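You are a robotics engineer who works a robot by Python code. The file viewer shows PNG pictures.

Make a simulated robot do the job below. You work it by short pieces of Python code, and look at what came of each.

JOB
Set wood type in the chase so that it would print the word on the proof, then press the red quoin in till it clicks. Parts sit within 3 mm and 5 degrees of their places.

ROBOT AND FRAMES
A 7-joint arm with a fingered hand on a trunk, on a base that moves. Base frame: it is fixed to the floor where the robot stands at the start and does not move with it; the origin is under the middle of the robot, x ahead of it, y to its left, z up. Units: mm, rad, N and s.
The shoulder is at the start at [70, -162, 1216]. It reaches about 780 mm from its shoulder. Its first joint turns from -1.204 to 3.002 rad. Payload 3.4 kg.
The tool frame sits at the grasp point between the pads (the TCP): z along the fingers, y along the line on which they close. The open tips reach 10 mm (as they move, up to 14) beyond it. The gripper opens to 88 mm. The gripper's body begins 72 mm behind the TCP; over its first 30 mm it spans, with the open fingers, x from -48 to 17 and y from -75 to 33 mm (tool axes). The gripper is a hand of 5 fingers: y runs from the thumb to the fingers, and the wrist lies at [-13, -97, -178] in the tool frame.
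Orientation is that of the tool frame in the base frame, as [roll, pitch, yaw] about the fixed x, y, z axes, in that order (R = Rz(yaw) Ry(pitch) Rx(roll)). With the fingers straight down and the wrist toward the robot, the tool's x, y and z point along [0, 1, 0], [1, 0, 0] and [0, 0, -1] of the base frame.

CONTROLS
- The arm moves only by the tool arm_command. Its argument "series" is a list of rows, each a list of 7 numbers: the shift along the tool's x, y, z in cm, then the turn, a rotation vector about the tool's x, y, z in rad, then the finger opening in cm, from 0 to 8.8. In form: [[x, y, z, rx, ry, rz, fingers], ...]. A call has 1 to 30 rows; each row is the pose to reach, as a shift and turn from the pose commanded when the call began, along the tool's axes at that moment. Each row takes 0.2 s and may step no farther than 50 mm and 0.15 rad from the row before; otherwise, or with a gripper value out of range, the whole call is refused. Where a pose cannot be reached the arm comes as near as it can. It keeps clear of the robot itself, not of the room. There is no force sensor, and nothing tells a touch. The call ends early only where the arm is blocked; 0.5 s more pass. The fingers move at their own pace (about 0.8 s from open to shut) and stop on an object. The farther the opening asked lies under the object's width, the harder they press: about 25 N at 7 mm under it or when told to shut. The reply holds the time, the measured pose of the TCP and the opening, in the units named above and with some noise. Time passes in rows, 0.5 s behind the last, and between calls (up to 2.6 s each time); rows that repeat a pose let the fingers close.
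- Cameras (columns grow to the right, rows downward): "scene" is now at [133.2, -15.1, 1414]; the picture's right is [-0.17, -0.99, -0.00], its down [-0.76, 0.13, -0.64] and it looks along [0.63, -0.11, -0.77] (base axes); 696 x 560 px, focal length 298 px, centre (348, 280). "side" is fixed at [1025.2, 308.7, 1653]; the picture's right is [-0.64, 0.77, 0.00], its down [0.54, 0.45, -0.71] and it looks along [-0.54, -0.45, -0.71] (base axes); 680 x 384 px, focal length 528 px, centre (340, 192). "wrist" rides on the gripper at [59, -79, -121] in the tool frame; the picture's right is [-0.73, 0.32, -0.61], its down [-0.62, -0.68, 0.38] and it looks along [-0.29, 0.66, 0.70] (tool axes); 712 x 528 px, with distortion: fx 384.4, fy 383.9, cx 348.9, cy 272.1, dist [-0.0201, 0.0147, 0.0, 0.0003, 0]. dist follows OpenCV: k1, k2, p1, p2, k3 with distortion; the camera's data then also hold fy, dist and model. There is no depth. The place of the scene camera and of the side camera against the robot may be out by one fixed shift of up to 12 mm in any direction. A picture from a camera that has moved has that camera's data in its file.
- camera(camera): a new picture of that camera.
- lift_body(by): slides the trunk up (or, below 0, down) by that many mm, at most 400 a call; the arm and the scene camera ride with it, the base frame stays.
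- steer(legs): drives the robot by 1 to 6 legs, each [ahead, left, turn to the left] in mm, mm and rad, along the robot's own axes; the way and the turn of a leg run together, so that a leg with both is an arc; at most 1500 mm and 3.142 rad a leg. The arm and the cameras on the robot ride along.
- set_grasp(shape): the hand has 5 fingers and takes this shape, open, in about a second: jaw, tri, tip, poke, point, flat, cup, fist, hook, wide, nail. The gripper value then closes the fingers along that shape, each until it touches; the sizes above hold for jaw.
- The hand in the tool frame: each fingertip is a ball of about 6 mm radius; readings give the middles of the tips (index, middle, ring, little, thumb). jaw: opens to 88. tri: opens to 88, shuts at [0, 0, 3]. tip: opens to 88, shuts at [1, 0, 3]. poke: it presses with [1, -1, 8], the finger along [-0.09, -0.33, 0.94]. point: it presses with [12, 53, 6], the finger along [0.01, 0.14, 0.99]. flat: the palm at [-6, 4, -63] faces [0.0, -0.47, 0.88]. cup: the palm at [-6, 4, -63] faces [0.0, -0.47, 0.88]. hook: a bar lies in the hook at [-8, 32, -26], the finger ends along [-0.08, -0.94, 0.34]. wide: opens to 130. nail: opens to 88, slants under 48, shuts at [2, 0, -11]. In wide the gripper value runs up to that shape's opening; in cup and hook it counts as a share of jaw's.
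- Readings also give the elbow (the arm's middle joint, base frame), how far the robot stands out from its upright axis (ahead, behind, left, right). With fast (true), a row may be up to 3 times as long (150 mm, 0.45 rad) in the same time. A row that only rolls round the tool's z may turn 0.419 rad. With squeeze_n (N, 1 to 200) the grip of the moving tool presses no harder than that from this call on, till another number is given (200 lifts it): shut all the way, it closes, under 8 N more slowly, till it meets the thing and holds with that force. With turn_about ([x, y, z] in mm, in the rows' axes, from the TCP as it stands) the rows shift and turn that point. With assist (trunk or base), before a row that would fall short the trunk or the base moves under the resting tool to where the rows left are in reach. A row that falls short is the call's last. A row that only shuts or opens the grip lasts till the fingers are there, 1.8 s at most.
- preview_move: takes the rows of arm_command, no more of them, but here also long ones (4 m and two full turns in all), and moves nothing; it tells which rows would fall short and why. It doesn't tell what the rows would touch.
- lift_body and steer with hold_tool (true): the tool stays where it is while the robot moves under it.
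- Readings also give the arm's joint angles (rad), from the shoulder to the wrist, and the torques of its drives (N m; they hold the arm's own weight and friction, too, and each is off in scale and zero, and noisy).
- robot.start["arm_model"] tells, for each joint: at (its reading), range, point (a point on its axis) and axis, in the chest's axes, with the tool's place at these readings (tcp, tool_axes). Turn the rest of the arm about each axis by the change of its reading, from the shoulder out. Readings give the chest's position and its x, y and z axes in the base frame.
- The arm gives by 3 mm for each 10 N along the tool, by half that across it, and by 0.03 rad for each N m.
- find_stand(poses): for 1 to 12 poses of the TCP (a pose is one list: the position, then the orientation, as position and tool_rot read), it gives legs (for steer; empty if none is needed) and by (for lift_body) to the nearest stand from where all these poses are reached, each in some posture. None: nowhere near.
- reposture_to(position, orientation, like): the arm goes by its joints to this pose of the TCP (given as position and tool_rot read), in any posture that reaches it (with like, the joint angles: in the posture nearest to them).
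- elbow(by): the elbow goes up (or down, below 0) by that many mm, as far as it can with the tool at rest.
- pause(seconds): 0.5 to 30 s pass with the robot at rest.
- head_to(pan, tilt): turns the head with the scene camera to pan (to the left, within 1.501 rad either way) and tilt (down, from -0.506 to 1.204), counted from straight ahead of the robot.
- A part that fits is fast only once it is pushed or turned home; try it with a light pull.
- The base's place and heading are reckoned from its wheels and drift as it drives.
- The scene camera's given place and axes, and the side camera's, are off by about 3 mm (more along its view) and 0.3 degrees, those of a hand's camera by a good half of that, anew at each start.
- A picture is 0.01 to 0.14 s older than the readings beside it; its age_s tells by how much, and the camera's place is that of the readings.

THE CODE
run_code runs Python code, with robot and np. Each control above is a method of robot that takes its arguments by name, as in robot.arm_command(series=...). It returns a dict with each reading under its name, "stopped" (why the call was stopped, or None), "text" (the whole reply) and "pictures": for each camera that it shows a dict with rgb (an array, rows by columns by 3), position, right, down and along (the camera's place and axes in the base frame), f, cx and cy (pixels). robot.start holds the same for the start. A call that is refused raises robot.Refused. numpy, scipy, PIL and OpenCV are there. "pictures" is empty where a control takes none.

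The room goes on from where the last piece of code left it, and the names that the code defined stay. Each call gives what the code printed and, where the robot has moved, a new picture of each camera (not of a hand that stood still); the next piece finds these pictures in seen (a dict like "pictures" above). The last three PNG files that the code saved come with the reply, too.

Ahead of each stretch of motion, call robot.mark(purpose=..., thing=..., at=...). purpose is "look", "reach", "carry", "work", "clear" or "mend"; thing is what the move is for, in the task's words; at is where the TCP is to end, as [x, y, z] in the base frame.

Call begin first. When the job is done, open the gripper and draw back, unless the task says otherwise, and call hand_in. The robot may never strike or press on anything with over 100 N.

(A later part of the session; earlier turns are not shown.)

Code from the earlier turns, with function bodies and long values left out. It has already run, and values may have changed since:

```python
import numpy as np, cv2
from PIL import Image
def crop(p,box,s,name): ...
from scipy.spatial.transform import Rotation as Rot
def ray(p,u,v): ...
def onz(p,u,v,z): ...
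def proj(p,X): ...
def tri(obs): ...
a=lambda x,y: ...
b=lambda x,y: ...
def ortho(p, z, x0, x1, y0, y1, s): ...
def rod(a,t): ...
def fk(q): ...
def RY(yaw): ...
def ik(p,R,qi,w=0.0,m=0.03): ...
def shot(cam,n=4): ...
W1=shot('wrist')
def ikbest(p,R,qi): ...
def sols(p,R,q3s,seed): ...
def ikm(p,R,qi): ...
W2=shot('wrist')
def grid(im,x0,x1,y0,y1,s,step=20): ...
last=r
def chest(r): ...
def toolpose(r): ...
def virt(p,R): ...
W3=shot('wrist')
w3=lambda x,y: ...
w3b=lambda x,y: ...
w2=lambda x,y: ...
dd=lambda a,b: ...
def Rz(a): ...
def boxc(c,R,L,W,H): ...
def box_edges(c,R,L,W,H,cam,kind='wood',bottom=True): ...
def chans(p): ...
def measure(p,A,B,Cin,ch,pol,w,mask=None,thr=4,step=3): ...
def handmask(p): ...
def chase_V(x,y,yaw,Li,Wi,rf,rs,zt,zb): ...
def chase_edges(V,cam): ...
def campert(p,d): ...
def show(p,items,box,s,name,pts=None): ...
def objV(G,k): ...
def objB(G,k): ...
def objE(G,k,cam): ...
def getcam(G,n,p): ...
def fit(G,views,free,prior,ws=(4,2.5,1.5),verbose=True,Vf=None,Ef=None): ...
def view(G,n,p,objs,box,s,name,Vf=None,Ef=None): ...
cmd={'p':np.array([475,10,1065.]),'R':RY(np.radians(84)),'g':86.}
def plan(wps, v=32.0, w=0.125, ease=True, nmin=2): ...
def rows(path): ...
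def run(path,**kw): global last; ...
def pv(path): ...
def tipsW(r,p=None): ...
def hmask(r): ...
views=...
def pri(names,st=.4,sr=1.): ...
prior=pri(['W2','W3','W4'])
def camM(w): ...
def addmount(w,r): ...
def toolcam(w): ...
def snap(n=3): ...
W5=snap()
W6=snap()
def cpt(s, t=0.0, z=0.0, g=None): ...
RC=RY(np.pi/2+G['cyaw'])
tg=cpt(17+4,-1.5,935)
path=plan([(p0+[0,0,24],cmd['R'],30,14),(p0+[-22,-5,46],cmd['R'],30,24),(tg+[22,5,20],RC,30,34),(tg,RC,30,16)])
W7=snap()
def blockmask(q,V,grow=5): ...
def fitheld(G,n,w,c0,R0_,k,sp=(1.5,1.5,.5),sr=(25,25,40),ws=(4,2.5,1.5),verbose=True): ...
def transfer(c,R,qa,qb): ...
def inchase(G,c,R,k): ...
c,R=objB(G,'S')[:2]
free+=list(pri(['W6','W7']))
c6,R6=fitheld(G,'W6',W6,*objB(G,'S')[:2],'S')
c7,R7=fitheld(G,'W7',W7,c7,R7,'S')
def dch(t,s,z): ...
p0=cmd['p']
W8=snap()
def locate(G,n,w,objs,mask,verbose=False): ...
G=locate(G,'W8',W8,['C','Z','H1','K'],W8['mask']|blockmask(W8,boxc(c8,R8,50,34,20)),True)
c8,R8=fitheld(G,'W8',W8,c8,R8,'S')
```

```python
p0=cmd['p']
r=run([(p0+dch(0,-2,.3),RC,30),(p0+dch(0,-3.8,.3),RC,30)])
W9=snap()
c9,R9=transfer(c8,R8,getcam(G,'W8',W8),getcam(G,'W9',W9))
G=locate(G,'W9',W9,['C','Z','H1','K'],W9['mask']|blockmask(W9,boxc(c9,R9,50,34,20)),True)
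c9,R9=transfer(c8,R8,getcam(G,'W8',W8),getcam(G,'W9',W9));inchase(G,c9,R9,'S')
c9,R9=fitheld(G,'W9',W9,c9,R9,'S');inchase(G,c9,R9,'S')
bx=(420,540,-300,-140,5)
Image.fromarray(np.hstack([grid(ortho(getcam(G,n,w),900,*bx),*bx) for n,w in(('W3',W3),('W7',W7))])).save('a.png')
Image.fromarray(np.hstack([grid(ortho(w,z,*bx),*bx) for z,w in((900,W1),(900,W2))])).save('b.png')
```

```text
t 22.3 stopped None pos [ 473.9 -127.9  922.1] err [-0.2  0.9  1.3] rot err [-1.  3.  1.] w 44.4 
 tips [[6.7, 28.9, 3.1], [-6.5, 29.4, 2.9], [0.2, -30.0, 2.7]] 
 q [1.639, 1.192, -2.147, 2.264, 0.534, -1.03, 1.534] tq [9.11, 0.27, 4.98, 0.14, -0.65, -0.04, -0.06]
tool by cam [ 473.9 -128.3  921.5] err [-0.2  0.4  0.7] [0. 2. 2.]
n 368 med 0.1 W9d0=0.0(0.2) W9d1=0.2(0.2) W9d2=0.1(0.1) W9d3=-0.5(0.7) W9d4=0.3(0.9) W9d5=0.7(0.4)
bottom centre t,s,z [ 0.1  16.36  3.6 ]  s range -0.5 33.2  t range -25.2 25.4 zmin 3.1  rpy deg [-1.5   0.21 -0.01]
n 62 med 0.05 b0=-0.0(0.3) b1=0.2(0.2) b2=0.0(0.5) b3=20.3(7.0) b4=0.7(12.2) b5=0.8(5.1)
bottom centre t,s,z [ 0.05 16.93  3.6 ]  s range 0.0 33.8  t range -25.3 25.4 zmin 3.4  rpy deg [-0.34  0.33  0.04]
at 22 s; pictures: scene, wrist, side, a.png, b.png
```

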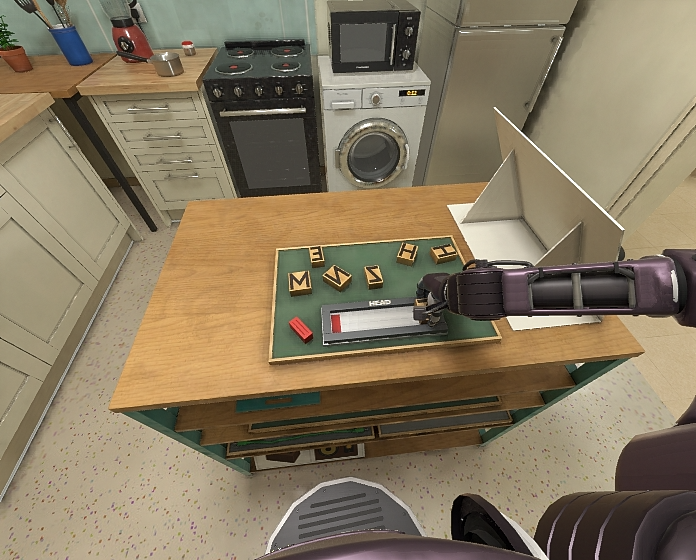

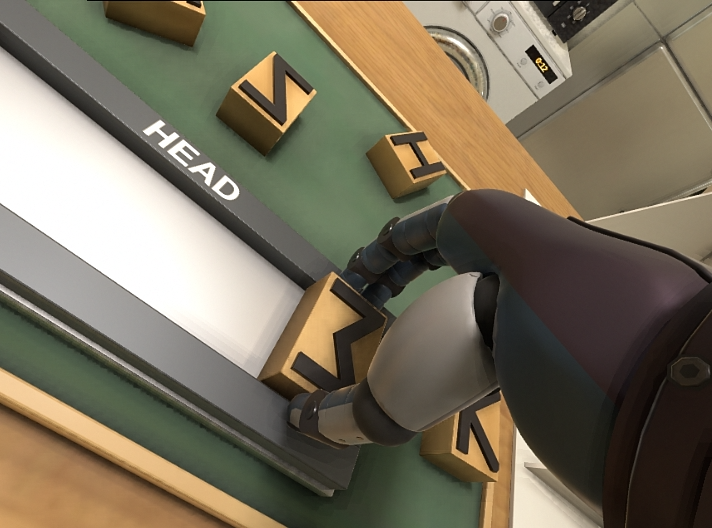

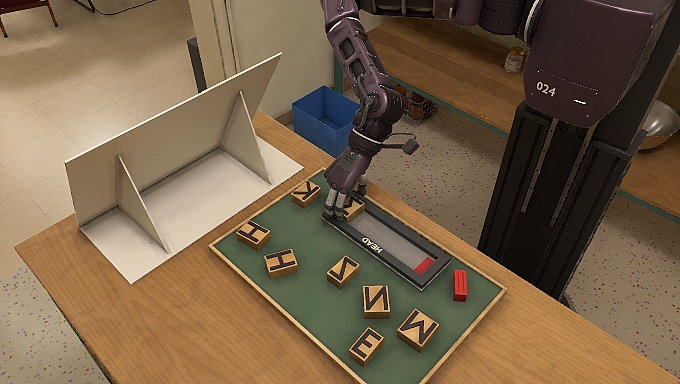

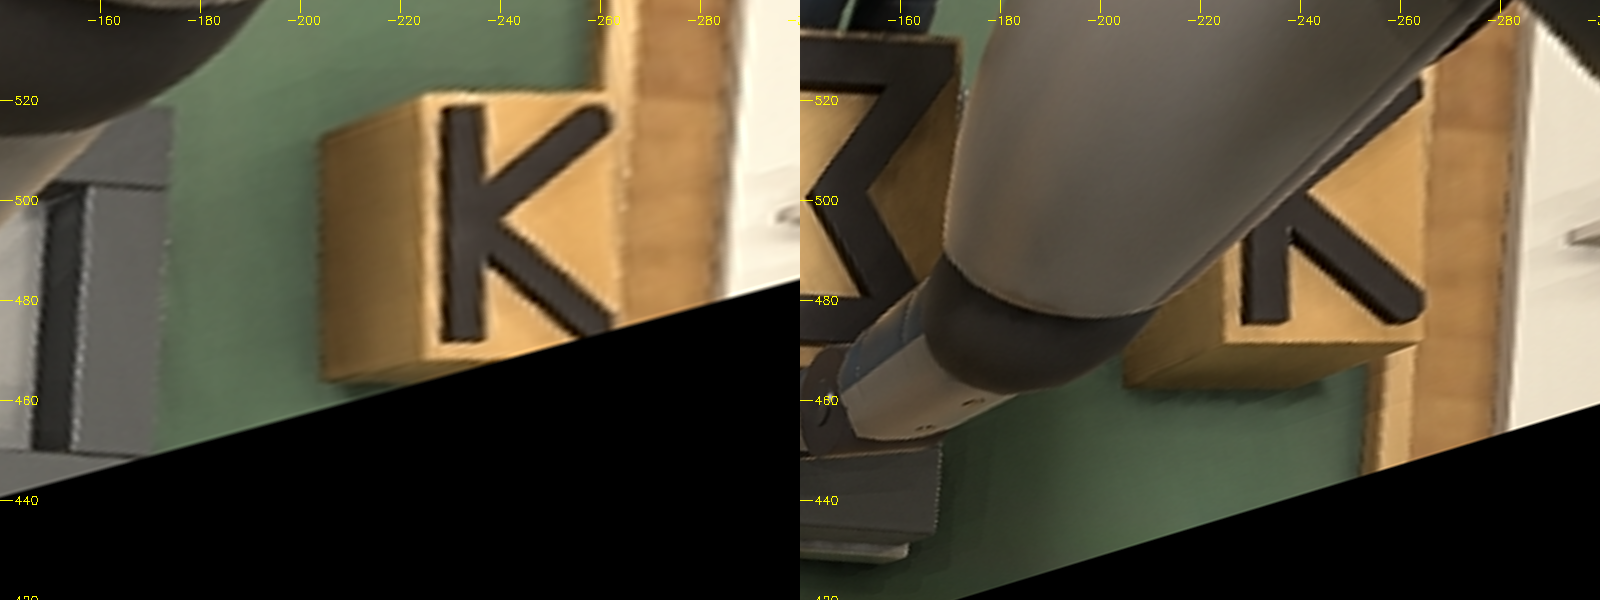

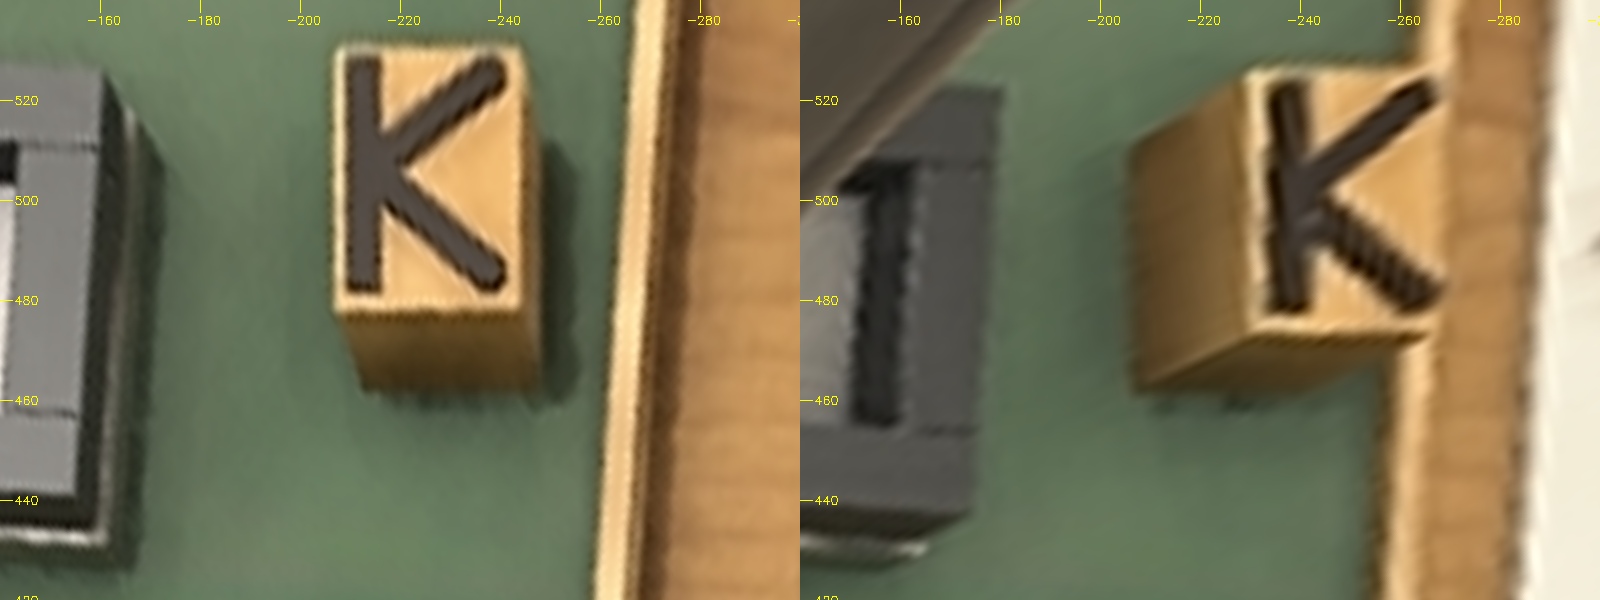

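```python
RK=RY(G['Ka']);pK=np.array([G['Kx'],G['Ky'],910.5])
p0=cmd['p']
rel=[(p0,RC,57)]
lift=plan([(p0+[0,0,20],RC,57,12),(np.array([482,-175,958.]),RY(np.radians(48)),52),(pK+[0,0,34],RK,47)])
desc=[(pK+[0,0,17],RK,47),(pK,RK,47)]
print(len(lift));pv(rel+lift+desc)
RKs=RY(np.pi+G['cyaw']);ps=cpt(78,0,935)
turn=[(pK+[0,0,40],RK,30)]+[(pK+(ps-pK)*t+[0,0,40*(1-t)+15*t],RY(G['Ka']+(np.pi+G['cyaw'])*t),30) for t in np.linspace(0,1,9)[1:]]+[(ps-[0,0,18],RKs,30)]
pv([lift[4],lift[8],lift[-1],desc[-1]]+turn)
```

```text
16
every row is in reach
fingertips at the last pose, as now bent (base frame): [[497.0, -257.0, 907.0], [483.0, -257.0, 907.0], [469.0, -224.0, 965.0], [459.0, -223.0, 969.0], [490.0, -198.0, 907.0]]
every row is in reach
fingertips at the last pose, as now bent (base frame): [[474.0, -39.0, 914.0], [488.0, -40.0, 914.0], [499.0, -74.0, 972.0], [509.0, -75.0, 976.0], [477.0, -98.0, 914.0]]
at 22 s; pictures: scene, wrist, side
```

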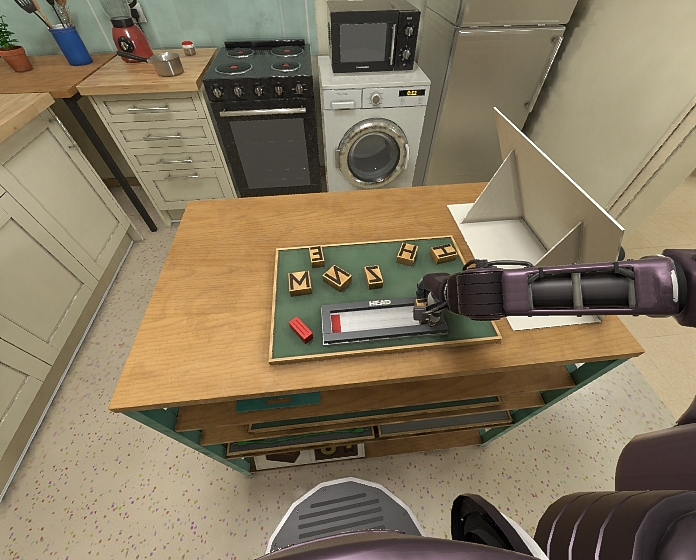

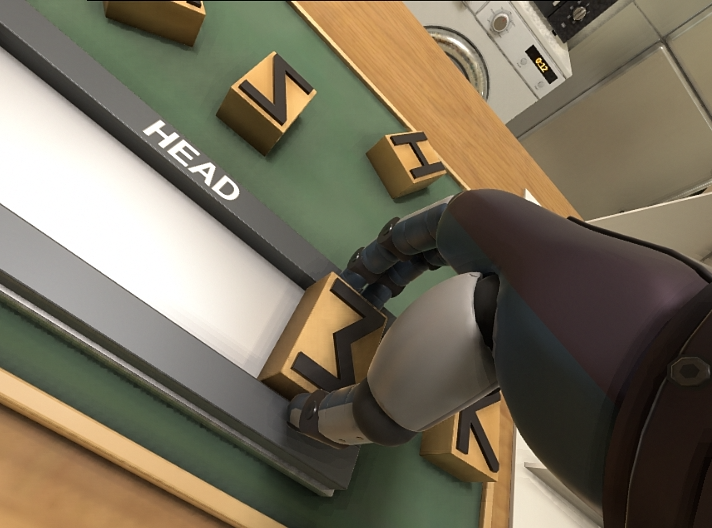

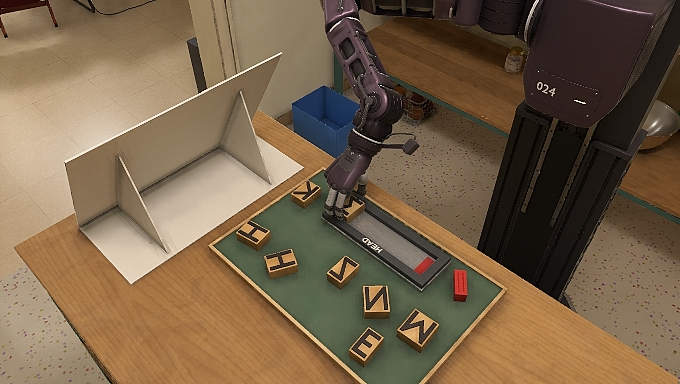

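```python
print(last['elbow'])
robot.mark(purpose='clear',thing='wood type Σ',at=[float(x) for x in cmd['p']+[0,0,20]])
r=run(rel)
robot.mark(purpose='reach',thing='wood type K',at=[float(x) for x in pK])
p0=cmd['p']
r=run(plan([(p0+[0,0,22],RC,57,12),(np.array([482,-175,958.]),RY(np.radians(48)),52),(pK+[0,0,32],RK,47)]))
print(r['elbow'])
W10=snap()
```

```text
[247.6, -335.7, 1211.0]
t 23.7 stopped None pos [ 474.4 -128.2  922.3] err [0.3 0.6 1.5] rot err [-1.  3. -1.] w 60.4 
 tips [[7.0, 35.0, 4.5], [-7.1, 35.1, 3.2], [0.1, -35.1, 2.9]] 
 q [1.641, 1.19, -2.147, 2.264, 0.534, -1.031, 1.534] tq [7.86, -0.67, 4.54, 0.58, -0.44, 0.05, -0.02]
t 27.5 stopped None pos [ 491.  -227.3  942.3] err [ 0.9  0.3 -0.2] rot err [ 5. -1. -1.] w 48.0 
 tips [[7.4, 30.0, 3.5], [-7.2, 29.5, 3.0], [0.2, -30.3, 3.3]] 
 q [2.005, 0.805, -2.55, 1.894, 1.293, -1.408, 2.632] tq [10.88, -2.08, 3.73, -1.08, -0.36, -0.42, -0.05]
[325.6, -268.4, 1287.4]
tool by cam [ 491.9 -226.5  942. ] err [ 1.8  1.1 -0.5] [ 6. -1.  3.]
at 27 s; pictures: scene, wrist, side
```

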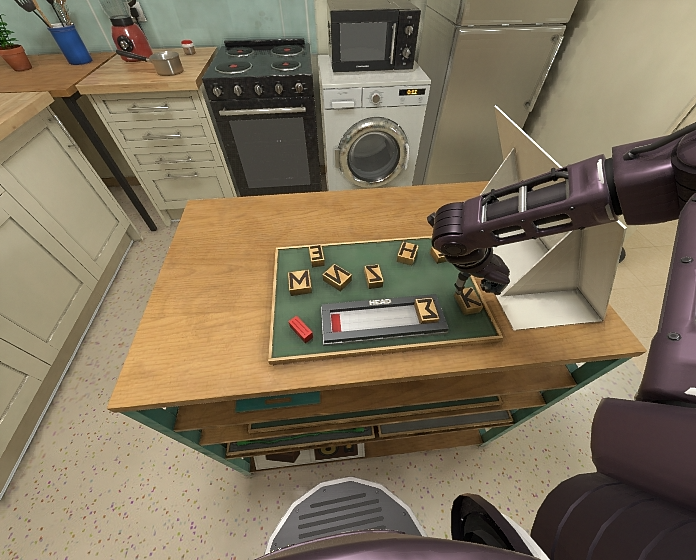

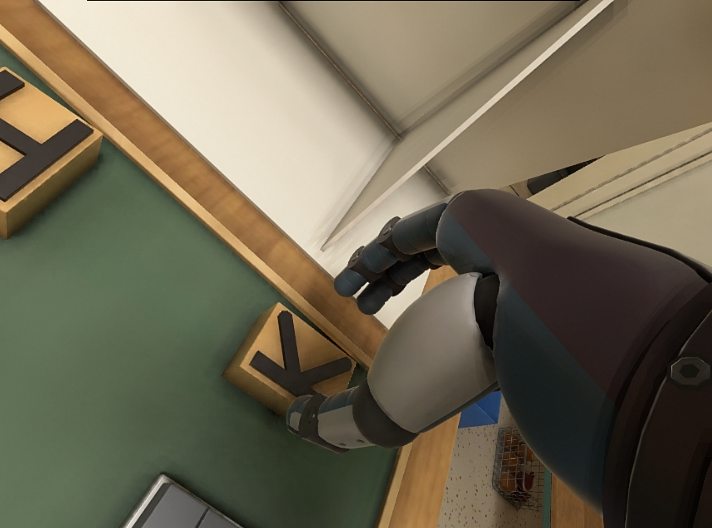

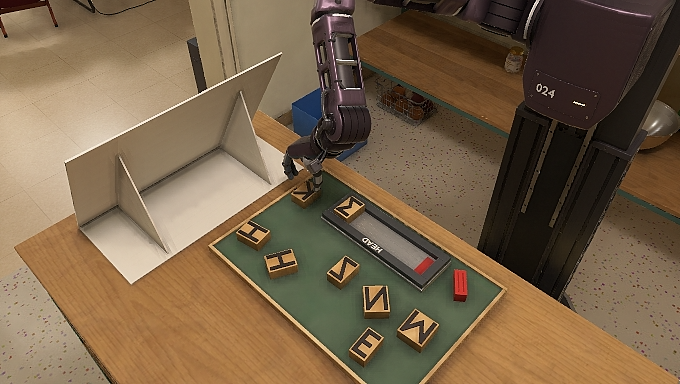

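```python
views.append(('W9',W9,['C','Z','H1','K'],W9['mask']|blockmask(W9,boxc(c9,R9,50,34,20))))
views.append(('W10',W10,['K','H2','C'],W10['mask']))
prior.update(pri([v[0] for v in views],.6,1.2));free+=list(pri(['W9','W10']))
G=fit(G,views,free,prior,ws=(7,4,2.5,1.5))
view(G,'W10',W10,views[-1][2],(0,50,450,528),2,'a.png')
def intool(G,n,w,c):
    # place of a world point in the tool frame, with the tool found from the camera of that picture
    q=getcam(G,n,w);q0_=campert(w,np.array([G.get(n+'d%d'%i,0) for i in range(6)]));p,R=toolcam(q0_);return R.T@(c-p),p,R
print(intool(G,'W10',W10,objB(G,'K')[0]))
print('Sigma grip',intool(G,'W7',W7,c7)[0],intool(G,'W5',W5,objB(G,'S')[0])[0])
```

```text
n 2768 med 0.12 zt=914.4(1.5) H=20.5(0.1) L=50.6(0.1) cx=480.3(0.6) cy=-40.5(0.6) cyaw=-4.0(0.1) Li=209.0(0.5) Wi=52.1(0.2) rf=15.3(0.1) rs=15.7(0.3) czt=912.1(1.6) czb=901.6(1.6) QL=50.6(0.2) QH=20.6(0.5) Mx=601.7(0.7) My=115.8(0.7) Ma=0.3(0.4) Mw=47.7(0.5) Nx=601.9(0.6) Ny=33.2(0.7) Na=41.0(0.4) Nw=41.0(0.2) Zx=590.2(0.6) Zy=-47.2(0.6) Za=-0.8(0.2) Zw=31.9(0.1) Ex=676.6(0.8) Ey=71.2(0.8) Ea=1.0(0.5) Ew=30.2(0.3) Qx=483.3(0.7) Qy=123.4(0.7) Qa=32.7(0.4) Qw=20.1(0.2) Kx=489.9(0.6) Ky=-226.4(0.6) Ka=0.3(0.2) Kw=35.8(0.1) Sx=659.7(0.7) Sy=-81.9(0.7) Sa=-17.8(0.2) Sw=33.8(0.2) H1x=646.4(0.6) H1y=-143.3(0.6) H1a=-30.6(0.3) H1w=38.1(0.2) H2x=632.0(0.7) H2y=-228.5(0.6) H2a=96.6(0.2) H2w=37.8(0.1) W2d0=-0.1(0.5) W2d1=-0.2(0.5) W2d2=0.1(0.5) W2d3=0.6(0.9) W2d4=-0.4(0.9) W2d5=-0.6(0.8) W3d0=-0.0(0.4) W3d1=-0.4(0.4) W3d2=-0.3(0.3) W3d3=0.2(0.9) W3d4=-0.3(1.0) W3d5=0.3(0.7) W4d0=-0.4(0.3) W4d1=0.5(0.3) W4d2=-0.1(0.3) W4d3=-0.7(1.0) W4d4=-0.6(1.0) W4d5=1.0(0.9) m0=-0.9(1.0) m1=-0.1(0.8) m2=-0.8(1.1) m3=0.9(1.2) m4=-2.9(1.0) m5=-0.3(1.5) W5d0=-0.0(0.3) W5d1=-0.0(0.3) W5d2=0.4(0.3) W5d3=-0.3(1.0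) W5d4=0.0(1.0) W5d5=0.2(0.9) W6d0=0.4(0.3) W6d1=-0.3(0.3) W6d2=-0.6(0.3) W6d3=0.5(1.0) W6d4=0.0(1.0) W6d5=-0.9(0.9) W7d0=0.0(0.3) W7d1=0.4(0.3) W7d2=0.3(0.3) W7d3=0.1(0.9) W7d4=0.3(0.9) W7d5=-0.3(0.7) W9d0=-0.0(0.3) W9d1=0.2(0.3) W9d2=0.2(0.3) W9d3=-0.3(0.9) W9d4=0.2(1.0) W9d5=0.6(0.7) W10d0=-0.0(0.5) W10d1=-0.2(0.5) W10d2=-0.1(0.5) W10d3=0.1(1.1) W10d4=0.1(1.1) W10d5=-0.3(1.1)
code17:74: RuntimeWarning: invalid value encountered in cast
  cv2.polylines(im,[np.round(U*16).astype('i4')],False,(0,255,255),1,cv2.LINE_AA,4)
(array([-2.195, -0.027, 27.825]), array([ 492.084, -226.598,  942.237]), array([[ 1.   ,  0.008,  0.001],
       [ 0.008, -1.   ,  0.006],
       [ 0.001, -0.006, -1.   ]]))
Sigma grip [-0.37   1.017 -4.546] [ 0.888 -0.466 -3.043]
at 27 s; pictures: a.png
```

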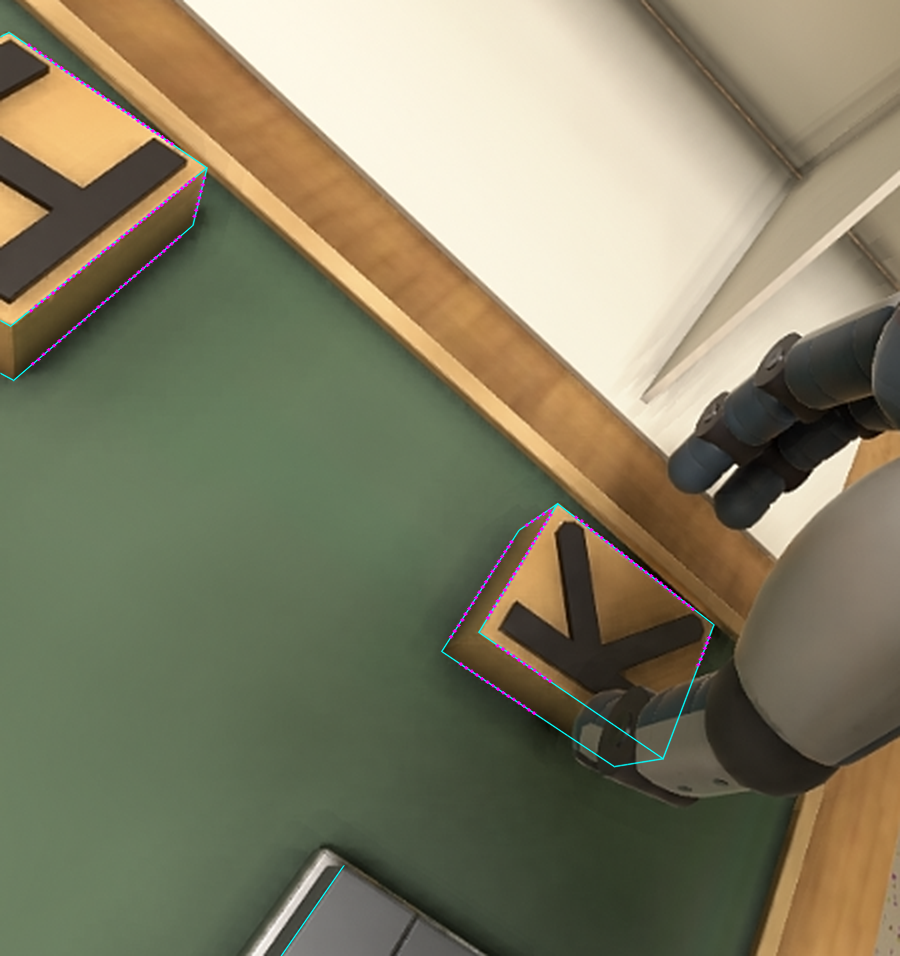

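```python
def grasp(n,w,k,Rt,want=(0,.7,-4.),g0=None,sq=14,gs=None):
    c=objB(G,k)[0];_,p,R=intool(G,n,w,c)
    tg=cmd['p']+(c-Rt@np.array(want)-p);g0=g0 or cmd['g'];print('grasp at',tg)
    path=plan([(tg+[0,0,19],Rt,g0,13),(tg,Rt,g0,12)])
    run(path+[(tg,Rt,gs or g0-30)],squeeze_n=sq)
RK=RY(G['Ka'])
grasp('W10',W10,'K',RK)
W11=snap()
G=locate(G,'W11',W11,['H2','C'],W11['mask'],True)
c11,R11=fitheld(G,'W11',W11,*objB(G,'K')[:2],'K');print(intool(G,'W11',W11,c11)[0])
fitheld.draw((200,220,440,470),4,'a.png',())
```

```text
grasp at [ 487.968 -226.729  910.673]
t 29.9 stopped None pos [ 488.2 -227.   910.8] err [ 0.2 -0.3  0.1] rot err [ 1. -1.  2.] w 30.8 
 tips [[7.3, 20.9, 2.6], [-7.2, 20.8, 4.1], [-0.6, -22.8, 2.3]] 
 q [1.908, 0.785, -2.545, 1.866, 1.243, -1.368, 2.683] tq [11.34, -2.28, 3.67, -1.07, -0.27, -0.45, 0.0]
tool by cam [ 490.  -225.9  910.5] err [ 2.   0.8 -0.1] [ 3. -1.  3.]
n 107 med 0.14 W11d0=-0.1(0.3) W11d1=1.0(0.3) W11d2=0.4(0.5) W11d3=-0.8(1.1) W11d4=0.3(1.1) W11d5=-0.6(1.1)
n 74 med 0.07 b0=0.2(0.1) b1=0.5(0.3) b2=-0.1(0.5) b3=-7.6(6.3) b4=0.7(6.3) b5=-13.3(6.0)
[ 0.935  0.57  -4.441]
at 30 s; pictures: scene, wrist, side, a.png
```

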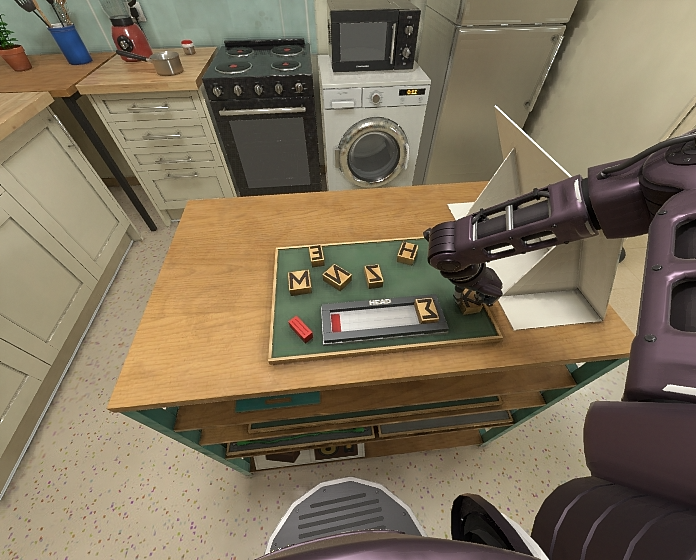

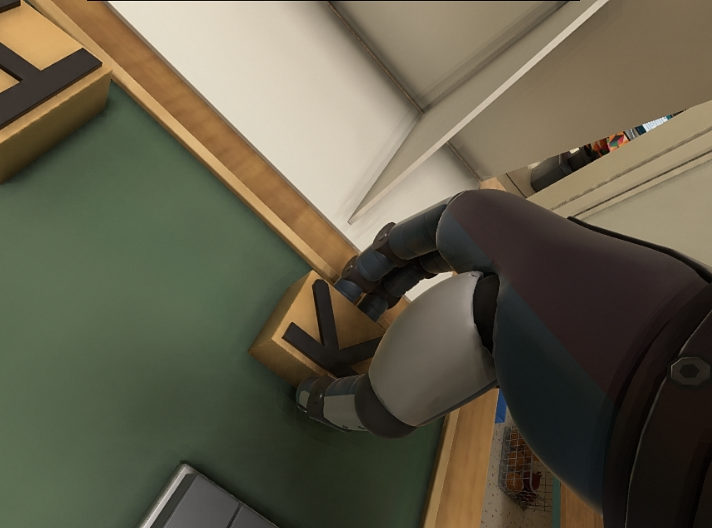

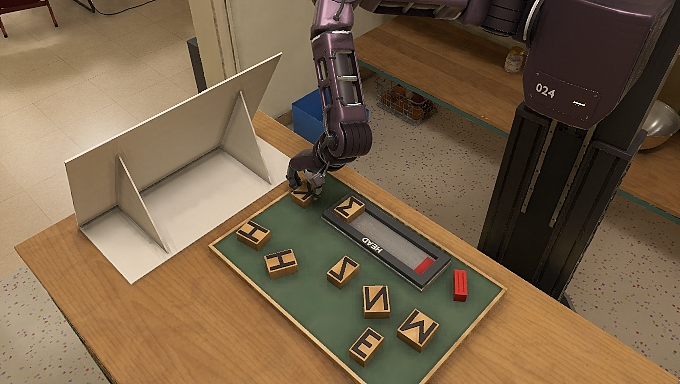

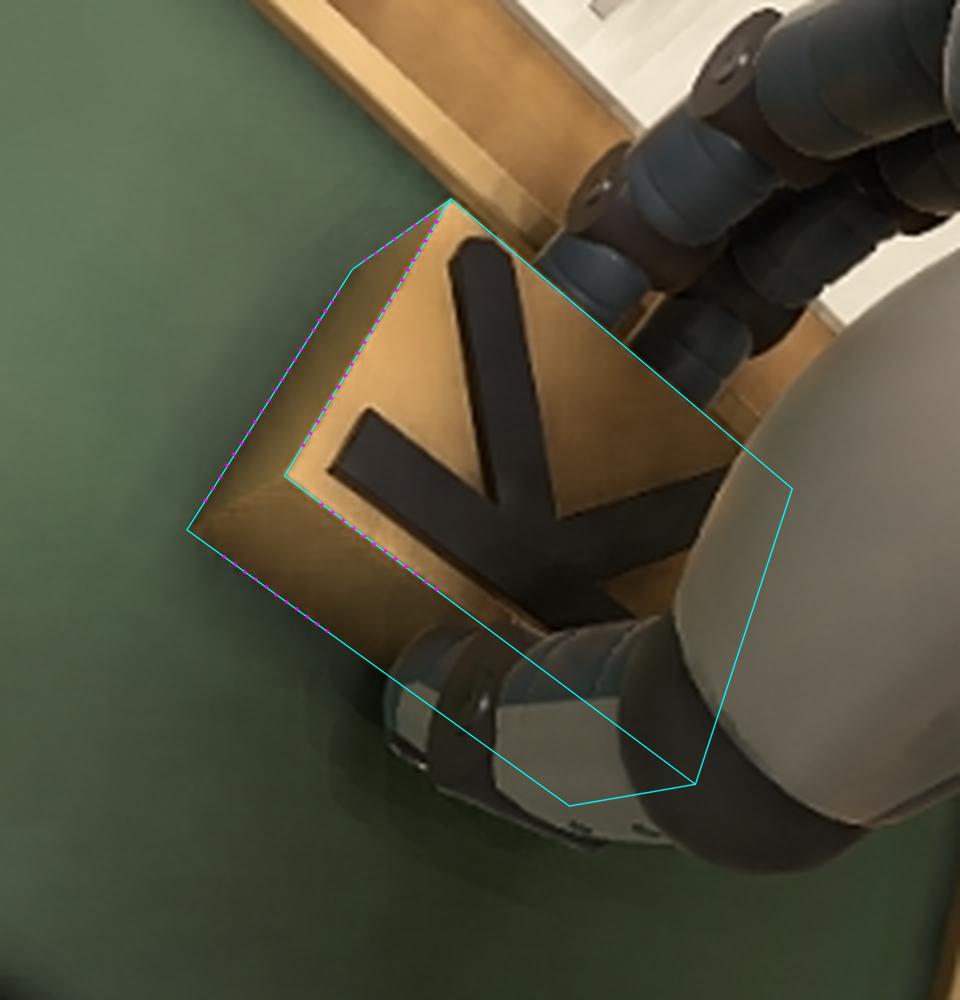

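```python
def held_in_tool(n,w,c,R):
    ct,p,Rt=intool(G,n,w,c);return ct,Rt.T@R
def place_pose(ct,Rbt,s,zb,flip=False,H=None):
    # tool pose (kept upright) that puts the held piece square over the channel, its bottom zb above the bed
    ya=G['cyaw']+(np.pi if flip else 0);d=(RY(0)@Rbt)[:,0];Rt=RY(ya-np.arctan2(d[1],d[0]))
    bot=ct-Rbt[:,2]*(H or G['H']);return cpt(s,0,G['czb']+zb)-Rt@bot,Rt
ctK,RbK=held_in_tool('W11',W11,c11,R11)
tg,Rt=place_pose(ctK,RbK,78,18,True);ya=Rot.from_matrix(Rt).as_euler('xyz')[2];print(tg,np.degrees(ya))
p0=cmd['p'];g=cmd['g']
path=plan([(p0+[0,0,14],cmd['R'],g,12),(p0+[-1,8,42],RY(np.radians(22)),g,24),(np.array([483,-135,962.]),RY(np.radians(95)),g),(tg+[0,-4,18],RY(ya-.22),g),(tg,Rt,g,14)],w=.138)
print(len(path));pv(path)
robot.mark(purpose='carry',thing='wood type K',at=[float(x) for x in tg-[0,0,18]])
r=run(path);print(r['elbow'])
W12=snap()
```

```text
[479.367 -67.776 935.64 ] 176.8995741545956
26
every row is in reach
fingertips at the last pose, as now bent (base frame): [[474.0, -46.0, 933.0], [488.0, -47.0, 933.0], [500.0, -75.0, 987.0], [509.0, -76.0, 991.0], [478.0, -90.0, 934.0]]
t 35.6 stopped None pos [480.9 -68.1 934.9] err [ 1.5 -0.3 -0.7] rot err [ 8.  6. -2.] w 29.2 
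 tips [[7.2, 20.8, 3.9], [-7.2, 20.8, 4.1], [-0.6, -22.8, 2.3]] 
 q [1.599, 1.044, -1.974, 1.794, 2.122, -0.799, -1.11] tq [10.21, -0.43, 5.18, -0.07, 0.24, 0.33, 0.02]
[289.6, -310.1, 1210.7]
tool by cam [480.6 -67.8 936. ] err [1.3 0.  0.3] [7. 4. 1.]
at 36 s; pictures: scene, wrist, side
```

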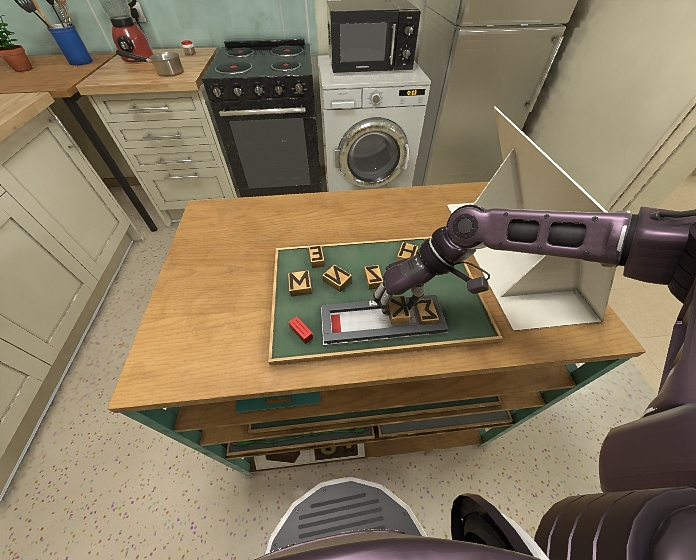

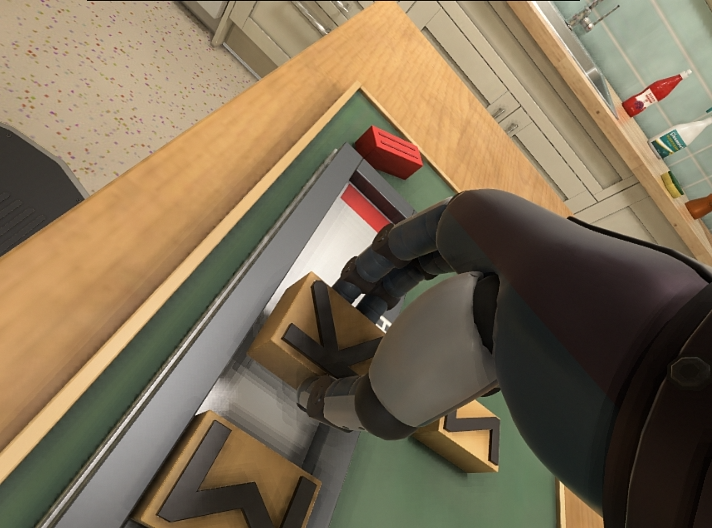

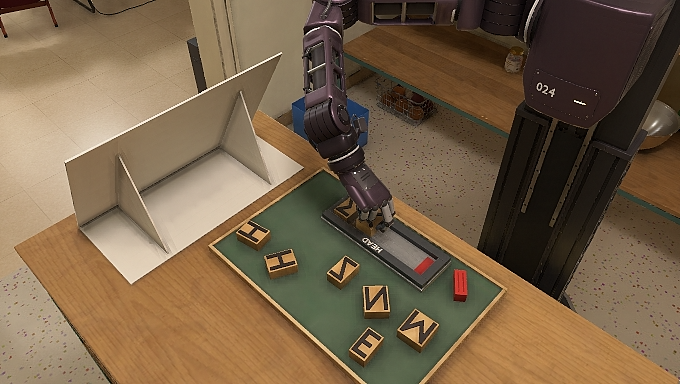

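```python
_objB=objB
def objB(G,k):
    if k[0]=='p':
        b=k[1:];L=G['QL'] if b=='Q' else G['L'];H=G['QH'] if b=='Q' else G['H']
        return cpt(G[k+'s'],G[k+'t'],G['czb']+H+G.get(k+'z',0),G),Rz(G['cyaw']+G[k+'a']),L,G[b+'w'],H
    return _objB(G,k)
def objE(G,k,cam):
    if k=='C': return chase_edges(objV(G,k),cam)
    E=box_edges(*objB(G,k),cam,'red' if k[-1]=='Q' else 'wood')
    if k[0]=='p': E=[e for e in E if e[0]<4 and e[1]<4]
    return E
G.update(pSs=16.9,pSt=0.,pSa=0.)
def pmask(G,n,w,ks,grow=3):
    m=np.zeros((528,712),'u1')
    for k in ks:
        c,R,L,W,H=objB(G,k);m|=blockmask(getcam(G,n,w),boxc(c,R,L,W,H),grow)
    return m
c12,R12=transfer(c11,R11,getcam(G,'W11',W11),getcam(G,'W12',W12))
hm=W12['mask']|blockmask(W12,boxc(c12,R12,50,36,20))
views.append(('W12',W12,['C','Q','Z'],hm|pmask(G,'W12',W12,['pS'])));views.append(('W12',W12,['pS'],hm))
prior.update(pri(['W12'],.6,1.2));free+=list(pri(['W12']))+['pSs','pSt','pSa']
G=fit(G,views,free,prior,ws=(5,3,2,1.5))
view(G,'W12',W12,['C','Q','Z','pS'],(60,100,520,528),3,'a.png')
G=locate(G,'W11',W11,['H2','C'],W11['mask'])
c11,R11=fitheld(G,'W11',W11,*objB(G,'K')[:2],'K')
c12,R12=transfer(c11,R11,getcam(G,'W11',W11),getcam(G,'W12',W12));inchase(G,c12,R12,'K')
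c12,R12=fitheld(G,'W12',W12,c12,R12,'K');inchase(G,c12,R12,'K')
fitheld.draw((170,220,440,500),4,'b.png')
```

```text
n 3063 med 0.13 zt=914.6(1.5) H=20.5(0.1) L=50.7(0.1) cx=480.0(0.4) cy=-40.1(0.4) cyaw=-4.0(0.1) Li=208.8(0.4) Wi=52.1(0.1) rf=15.3(0.1) rs=15.8(0.2) czt=912.5(1.5) czb=902.0(1.6) QL=50.5(0.2) QH=20.4(0.2) Mx=601.3(0.6) My=116.1(0.6) Ma=0.3(0.4) Mw=47.6(0.5) Nx=601.6(0.5) Ny=33.6(0.5) Na=41.1(0.4) Nw=41.0(0.2) Zx=590.0(0.4) Zy=-46.8(0.4) Za=-0.8(0.2) Zw=31.8(0.1) Ex=676.3(0.6) Ey=71.6(0.6) Ea=1.1(0.5) Ew=30.2(0.2) Qx=483.0(0.5) Qy=123.6(0.5) Qa=33.0(0.3) Qw=20.0(0.2) Kx=489.8(0.4) Ky=-226.1(0.4) Ka=0.3(0.2) Kw=35.8(0.1) Sx=659.5(0.4) Sy=-81.5(0.5) Sa=-17.8(0.2) Sw=33.8(0.1) H1x=646.2(0.4) H1y=-143.0(0.4) H1a=-30.6(0.3) H1w=38.1(0.2) H2x=631.9(0.5) H2y=-228.2(0.5) H2a=96.6(0.2) H2w=37.8(0.1) W2d0=-0.2(0.5) W2d1=-0.2(0.5) W2d2=0.1(0.5) W2d3=0.6(0.9) W2d4=-0.5(0.9) W2d5=-0.8(0.8) W3d0=-0.1(0.4) W3d1=-0.4(0.4) W3d2=-0.3(0.3) W3d3=0.4(0.9) W3d4=-0.3(0.9) W3d5=0.1(0.7) W4d0=-0.4(0.3) W4d1=0.4(0.3) W4d2=-0.2(0.3) W4d3=-0.5(1.0) W4d4=-0.6(0.9) W4d5=1.0(0.9) m0=-1.2(1.0) m1=0.1(0.7) m2=-1.1(1.1) m3=1.2(1.1) m4=-2.4(0.9) m5=-0.4(1.3) W5d0=0.0(0.3) W5d1=-0.1(0.3) W5d2=0.4(0.3) W5d3=-0.3(1.0) W5d4=-0.0(1.0) W5d5=0.2(0.9) W6d0=0.4(0.3) W6d1=-0.3(0.3) W6d2=-0.7(0.3) W6d3=0.6(1.0) W6d4=-0.0(1.0) W6d5=-0.9(0.9) W7d0=0.1(0.3) W7d1=0.3(0.3) W7d2=0.2(0.3) W7d3=0.1(0.9) W7d4=0.2(0.9) W7d5=-0.4(0.6) W9d0=0.1(0.3) W9d1=-0.0(0.3) W9d2=0.2(0.3) W9d3=-0.3(0.9) W9d4=0.1(1.0) W9d5=0.6(0.6) W10d0=0.3(0.4) W10d1=-0.1(0.4) W10d2=-0.1(0.4) W10d3=-0.1(1.1) W10d4=0.4(1.1) W10d5=-0.3(1.0) W12d0=-0.4(0.4) W12d1=0.4(0.5) W12d2=0.2(0.4) W12d3=-0.4(1.0) W12d4=0.5(1.0) W12d5=0.6(0.9) pSs=16.9(0.4) pSt=0.2(0.1) pSa=-0.1(0.3)
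n 74 med 0.07 b0=0.3(0.1) b1=0.4(0.3) b2=-0.1(0.5) b3=-8.1(6.3) b4=1.2(6.3) b5=-13.9(6.0)
bottom centre t,s,z [ 1.38 77.07 17.68]  s range 59.2 95.0  t range -24.0 26.7 zmin 17.3  rpy deg [  -1.08   -0.18 -180.  ]
n 76 med 0.1 b0=-0.1(0.1) b1=-0.6(0.3) b2=-0.1(0.4) b3=-5.5(6.2) b4=0.6(5.8) b5=-0.8(5.6)
bottom centre t,s,z [ 1.28 76.39 17.55]  s range 58.5 94.3  t range -24.1 26.6 zmin 17.2  rpy deg [ -0.76  -0.19 179.95]
at 36 s; pictures: a.png, b.png
```

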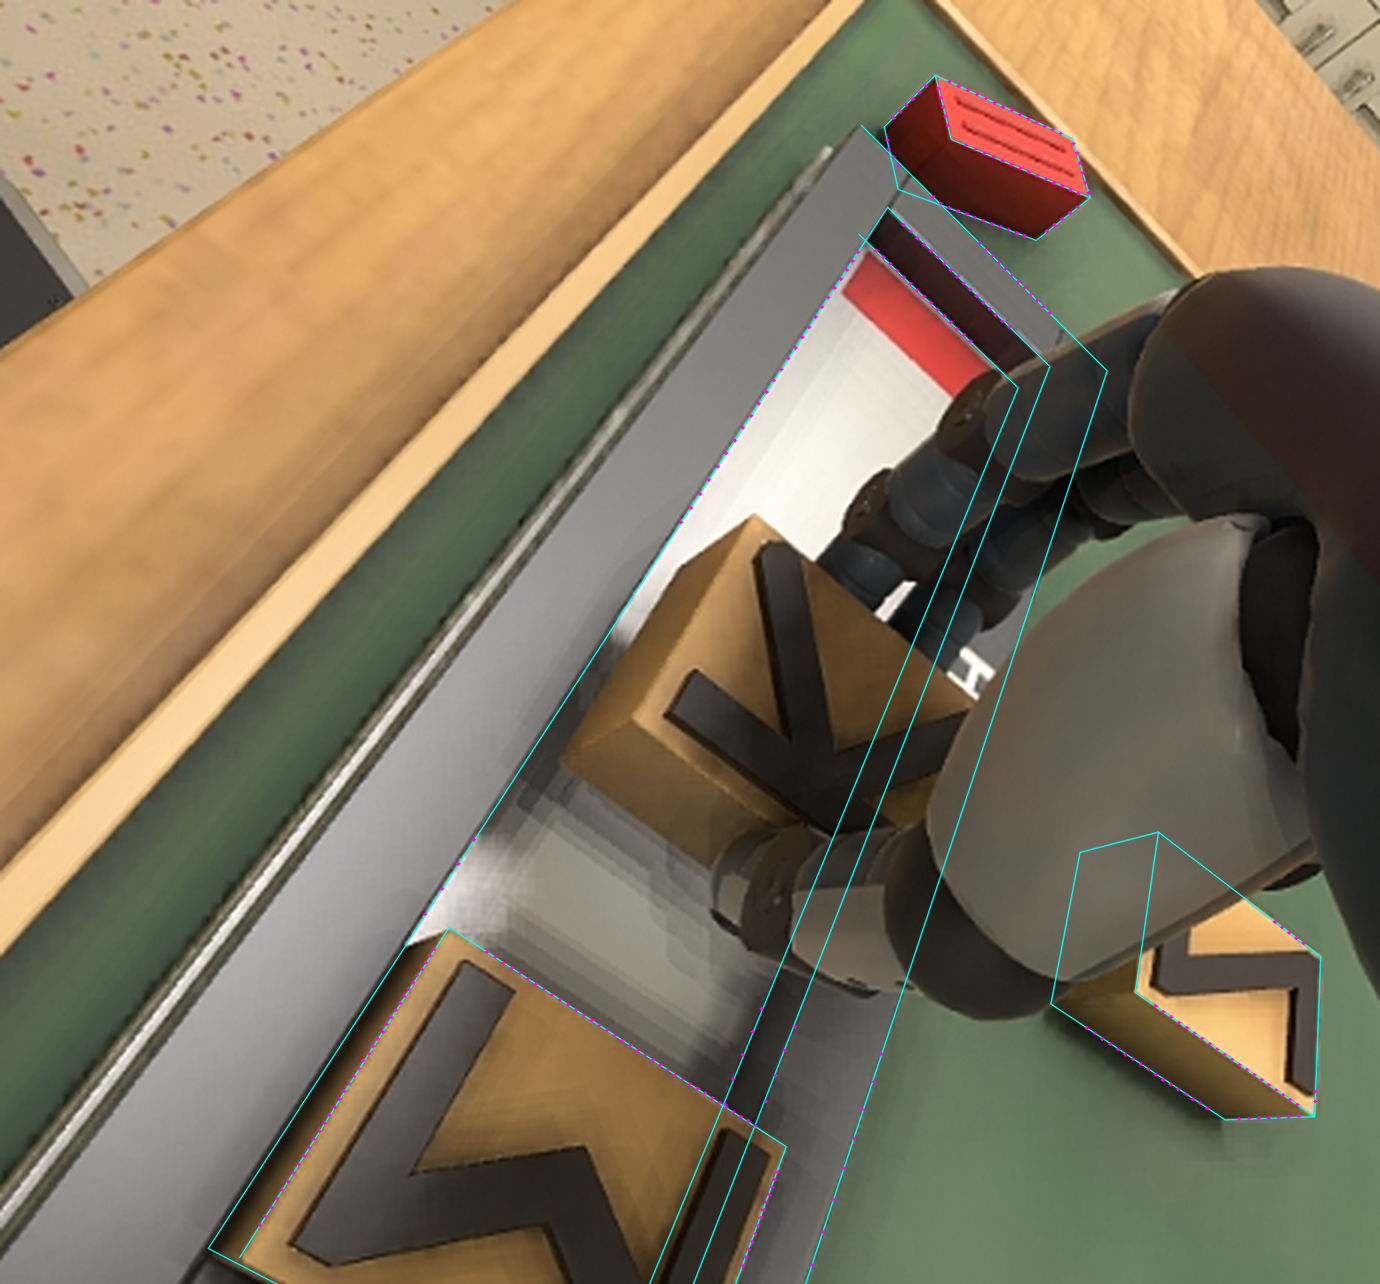

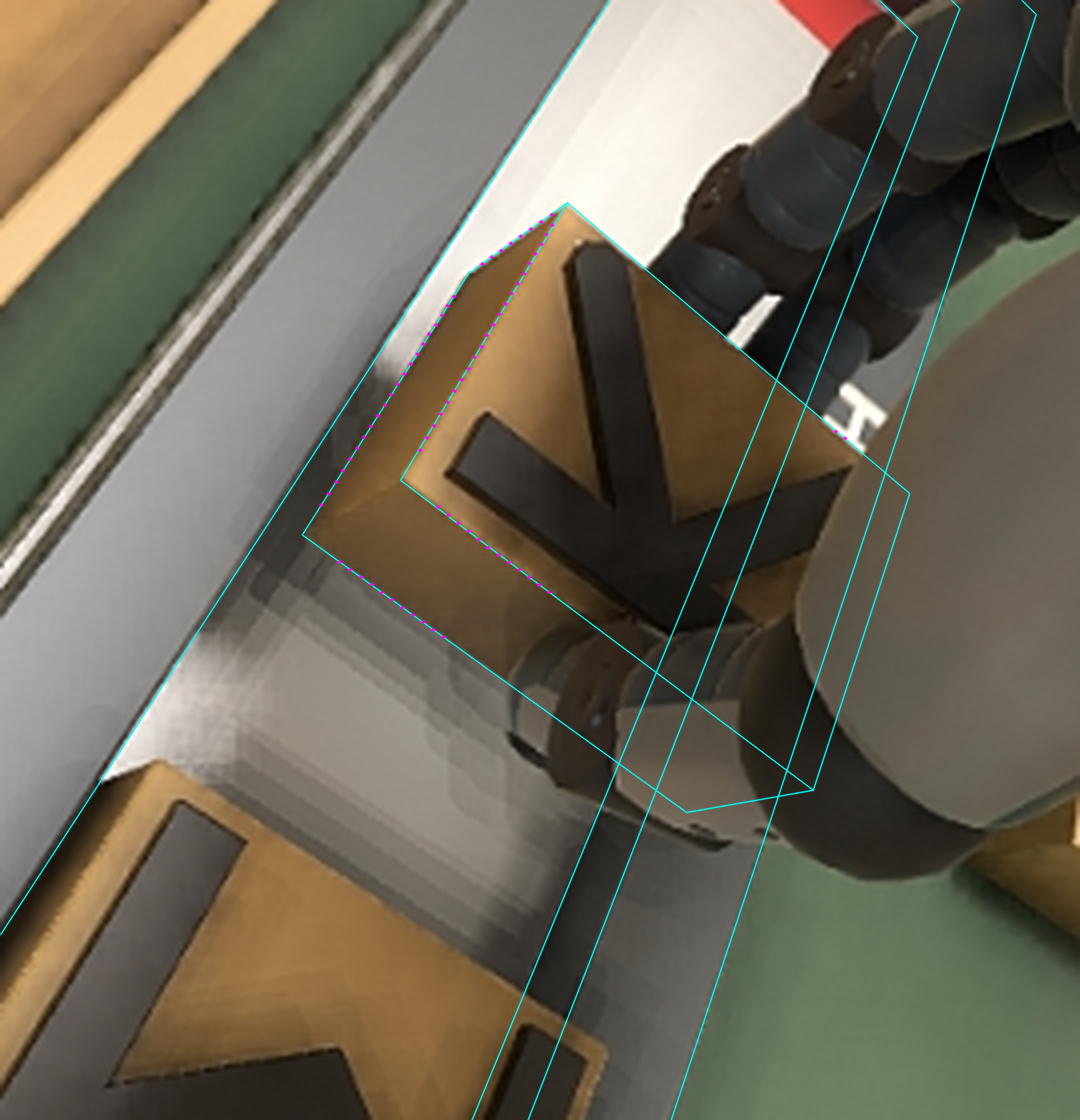

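```python
def lower(dt,ds,dz,R=None,g=None):
    p0=cmd['p'];R=cmd['R'] if R is None else R;g=g or cmd['g']
    fr=[(.8,2.),(1,4.5),(1,8),(1,11.5),(1,dz-2),(1,dz)]
    return run([(p0+dch(dt*f,ds*f,-z),R,g) for f,z in fr if z<=dz])
def check(n,w,nprev,wprev,c,R,k,objs,placed,name='a.png',box=(170,220,440,500)):
    global G
    L=G['QL'] if k=='Q' else G['L']
    c1,R1=transfer(c,R,getcam(G,nprev,wprev),getcam(G,n,w))
    hm=w['mask']|blockmask(getcam(G,n,w),boxc(c1,R1,L,G[k+'w'],20))
    pr=pri([n],.7,1.2)
    G=fit(G,[(n,w,objs,hm|pmask(G,n,w,placed))],list(pr),pr,ws=(5,3,1.5))
    c1,R1=transfer(c,R,getcam(G,nprev,wprev),getcam(G,n,w));inchase(G,c1,R1,k)
    c1,R1=fitheld(G,n,w,c1,R1,k);b,e=inchase(G,c1,R1,k)
    fitheld.draw(box,4,name,['C']+placed)
    return c1,R1,b,e
r=lower(-1.3,0,17.2)
W13=snap()
c13,R13,b,e=check('W13',W13,'W12',W12,c12,R12,'K',['C','Q','Z'],['pS'])
```

```text
t 37.1 stopped None pos [477.6 -67.8 919.3] err [-0.5 -0.1  0.9] rot err [-3. -2.  1.] w 29.2 
 tips [[7.2, 20.8, 3.9], [-7.2, 20.8, 4.1], [-0.6, -22.8, 2.3]] 
 q [1.56, 1.035, -1.981, 1.789, 2.094, -0.764, -1.115] tq [10.11, -0.14, 5.11, -0.12, 0.28, 0.32, -0.04]
tool by cam [479.2 -67.5 917.8] err [ 1.2  0.1 -0.7] [-3. -0.  0.]
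n 209 med 0.13 W13d0=-0.1(0.2) W13d1=-0.3(0.2) W13d2=-1.3(0.2) W13d3=-0.1(0.8) W13d4=1.1(0.9) W13d5=0.4(0.7)
bottom centre t,s,z [-0.49 76.07  0.84]  s range 58.1 94.0  t range -25.9 24.9 zmin 0.7  rpy deg [ -0.21   0.13 179.88]
n 49 med 0.31 b0=0.3(0.2) b1=0.0(0.3) b2=-0.1(0.5) b3=-13.4(15.4) b4=-34.5(10.2) b5=-14.4(9.3)
bottom centre t,s,z [ 0.52 75.9   0.8 ]  s range 57.6 94.2  t range -25.1 26.1 zmin -0.3  rpy deg [  0.4    2.16 179.07]
at 37 s; pictures: scene, wrist, side, a.png
```

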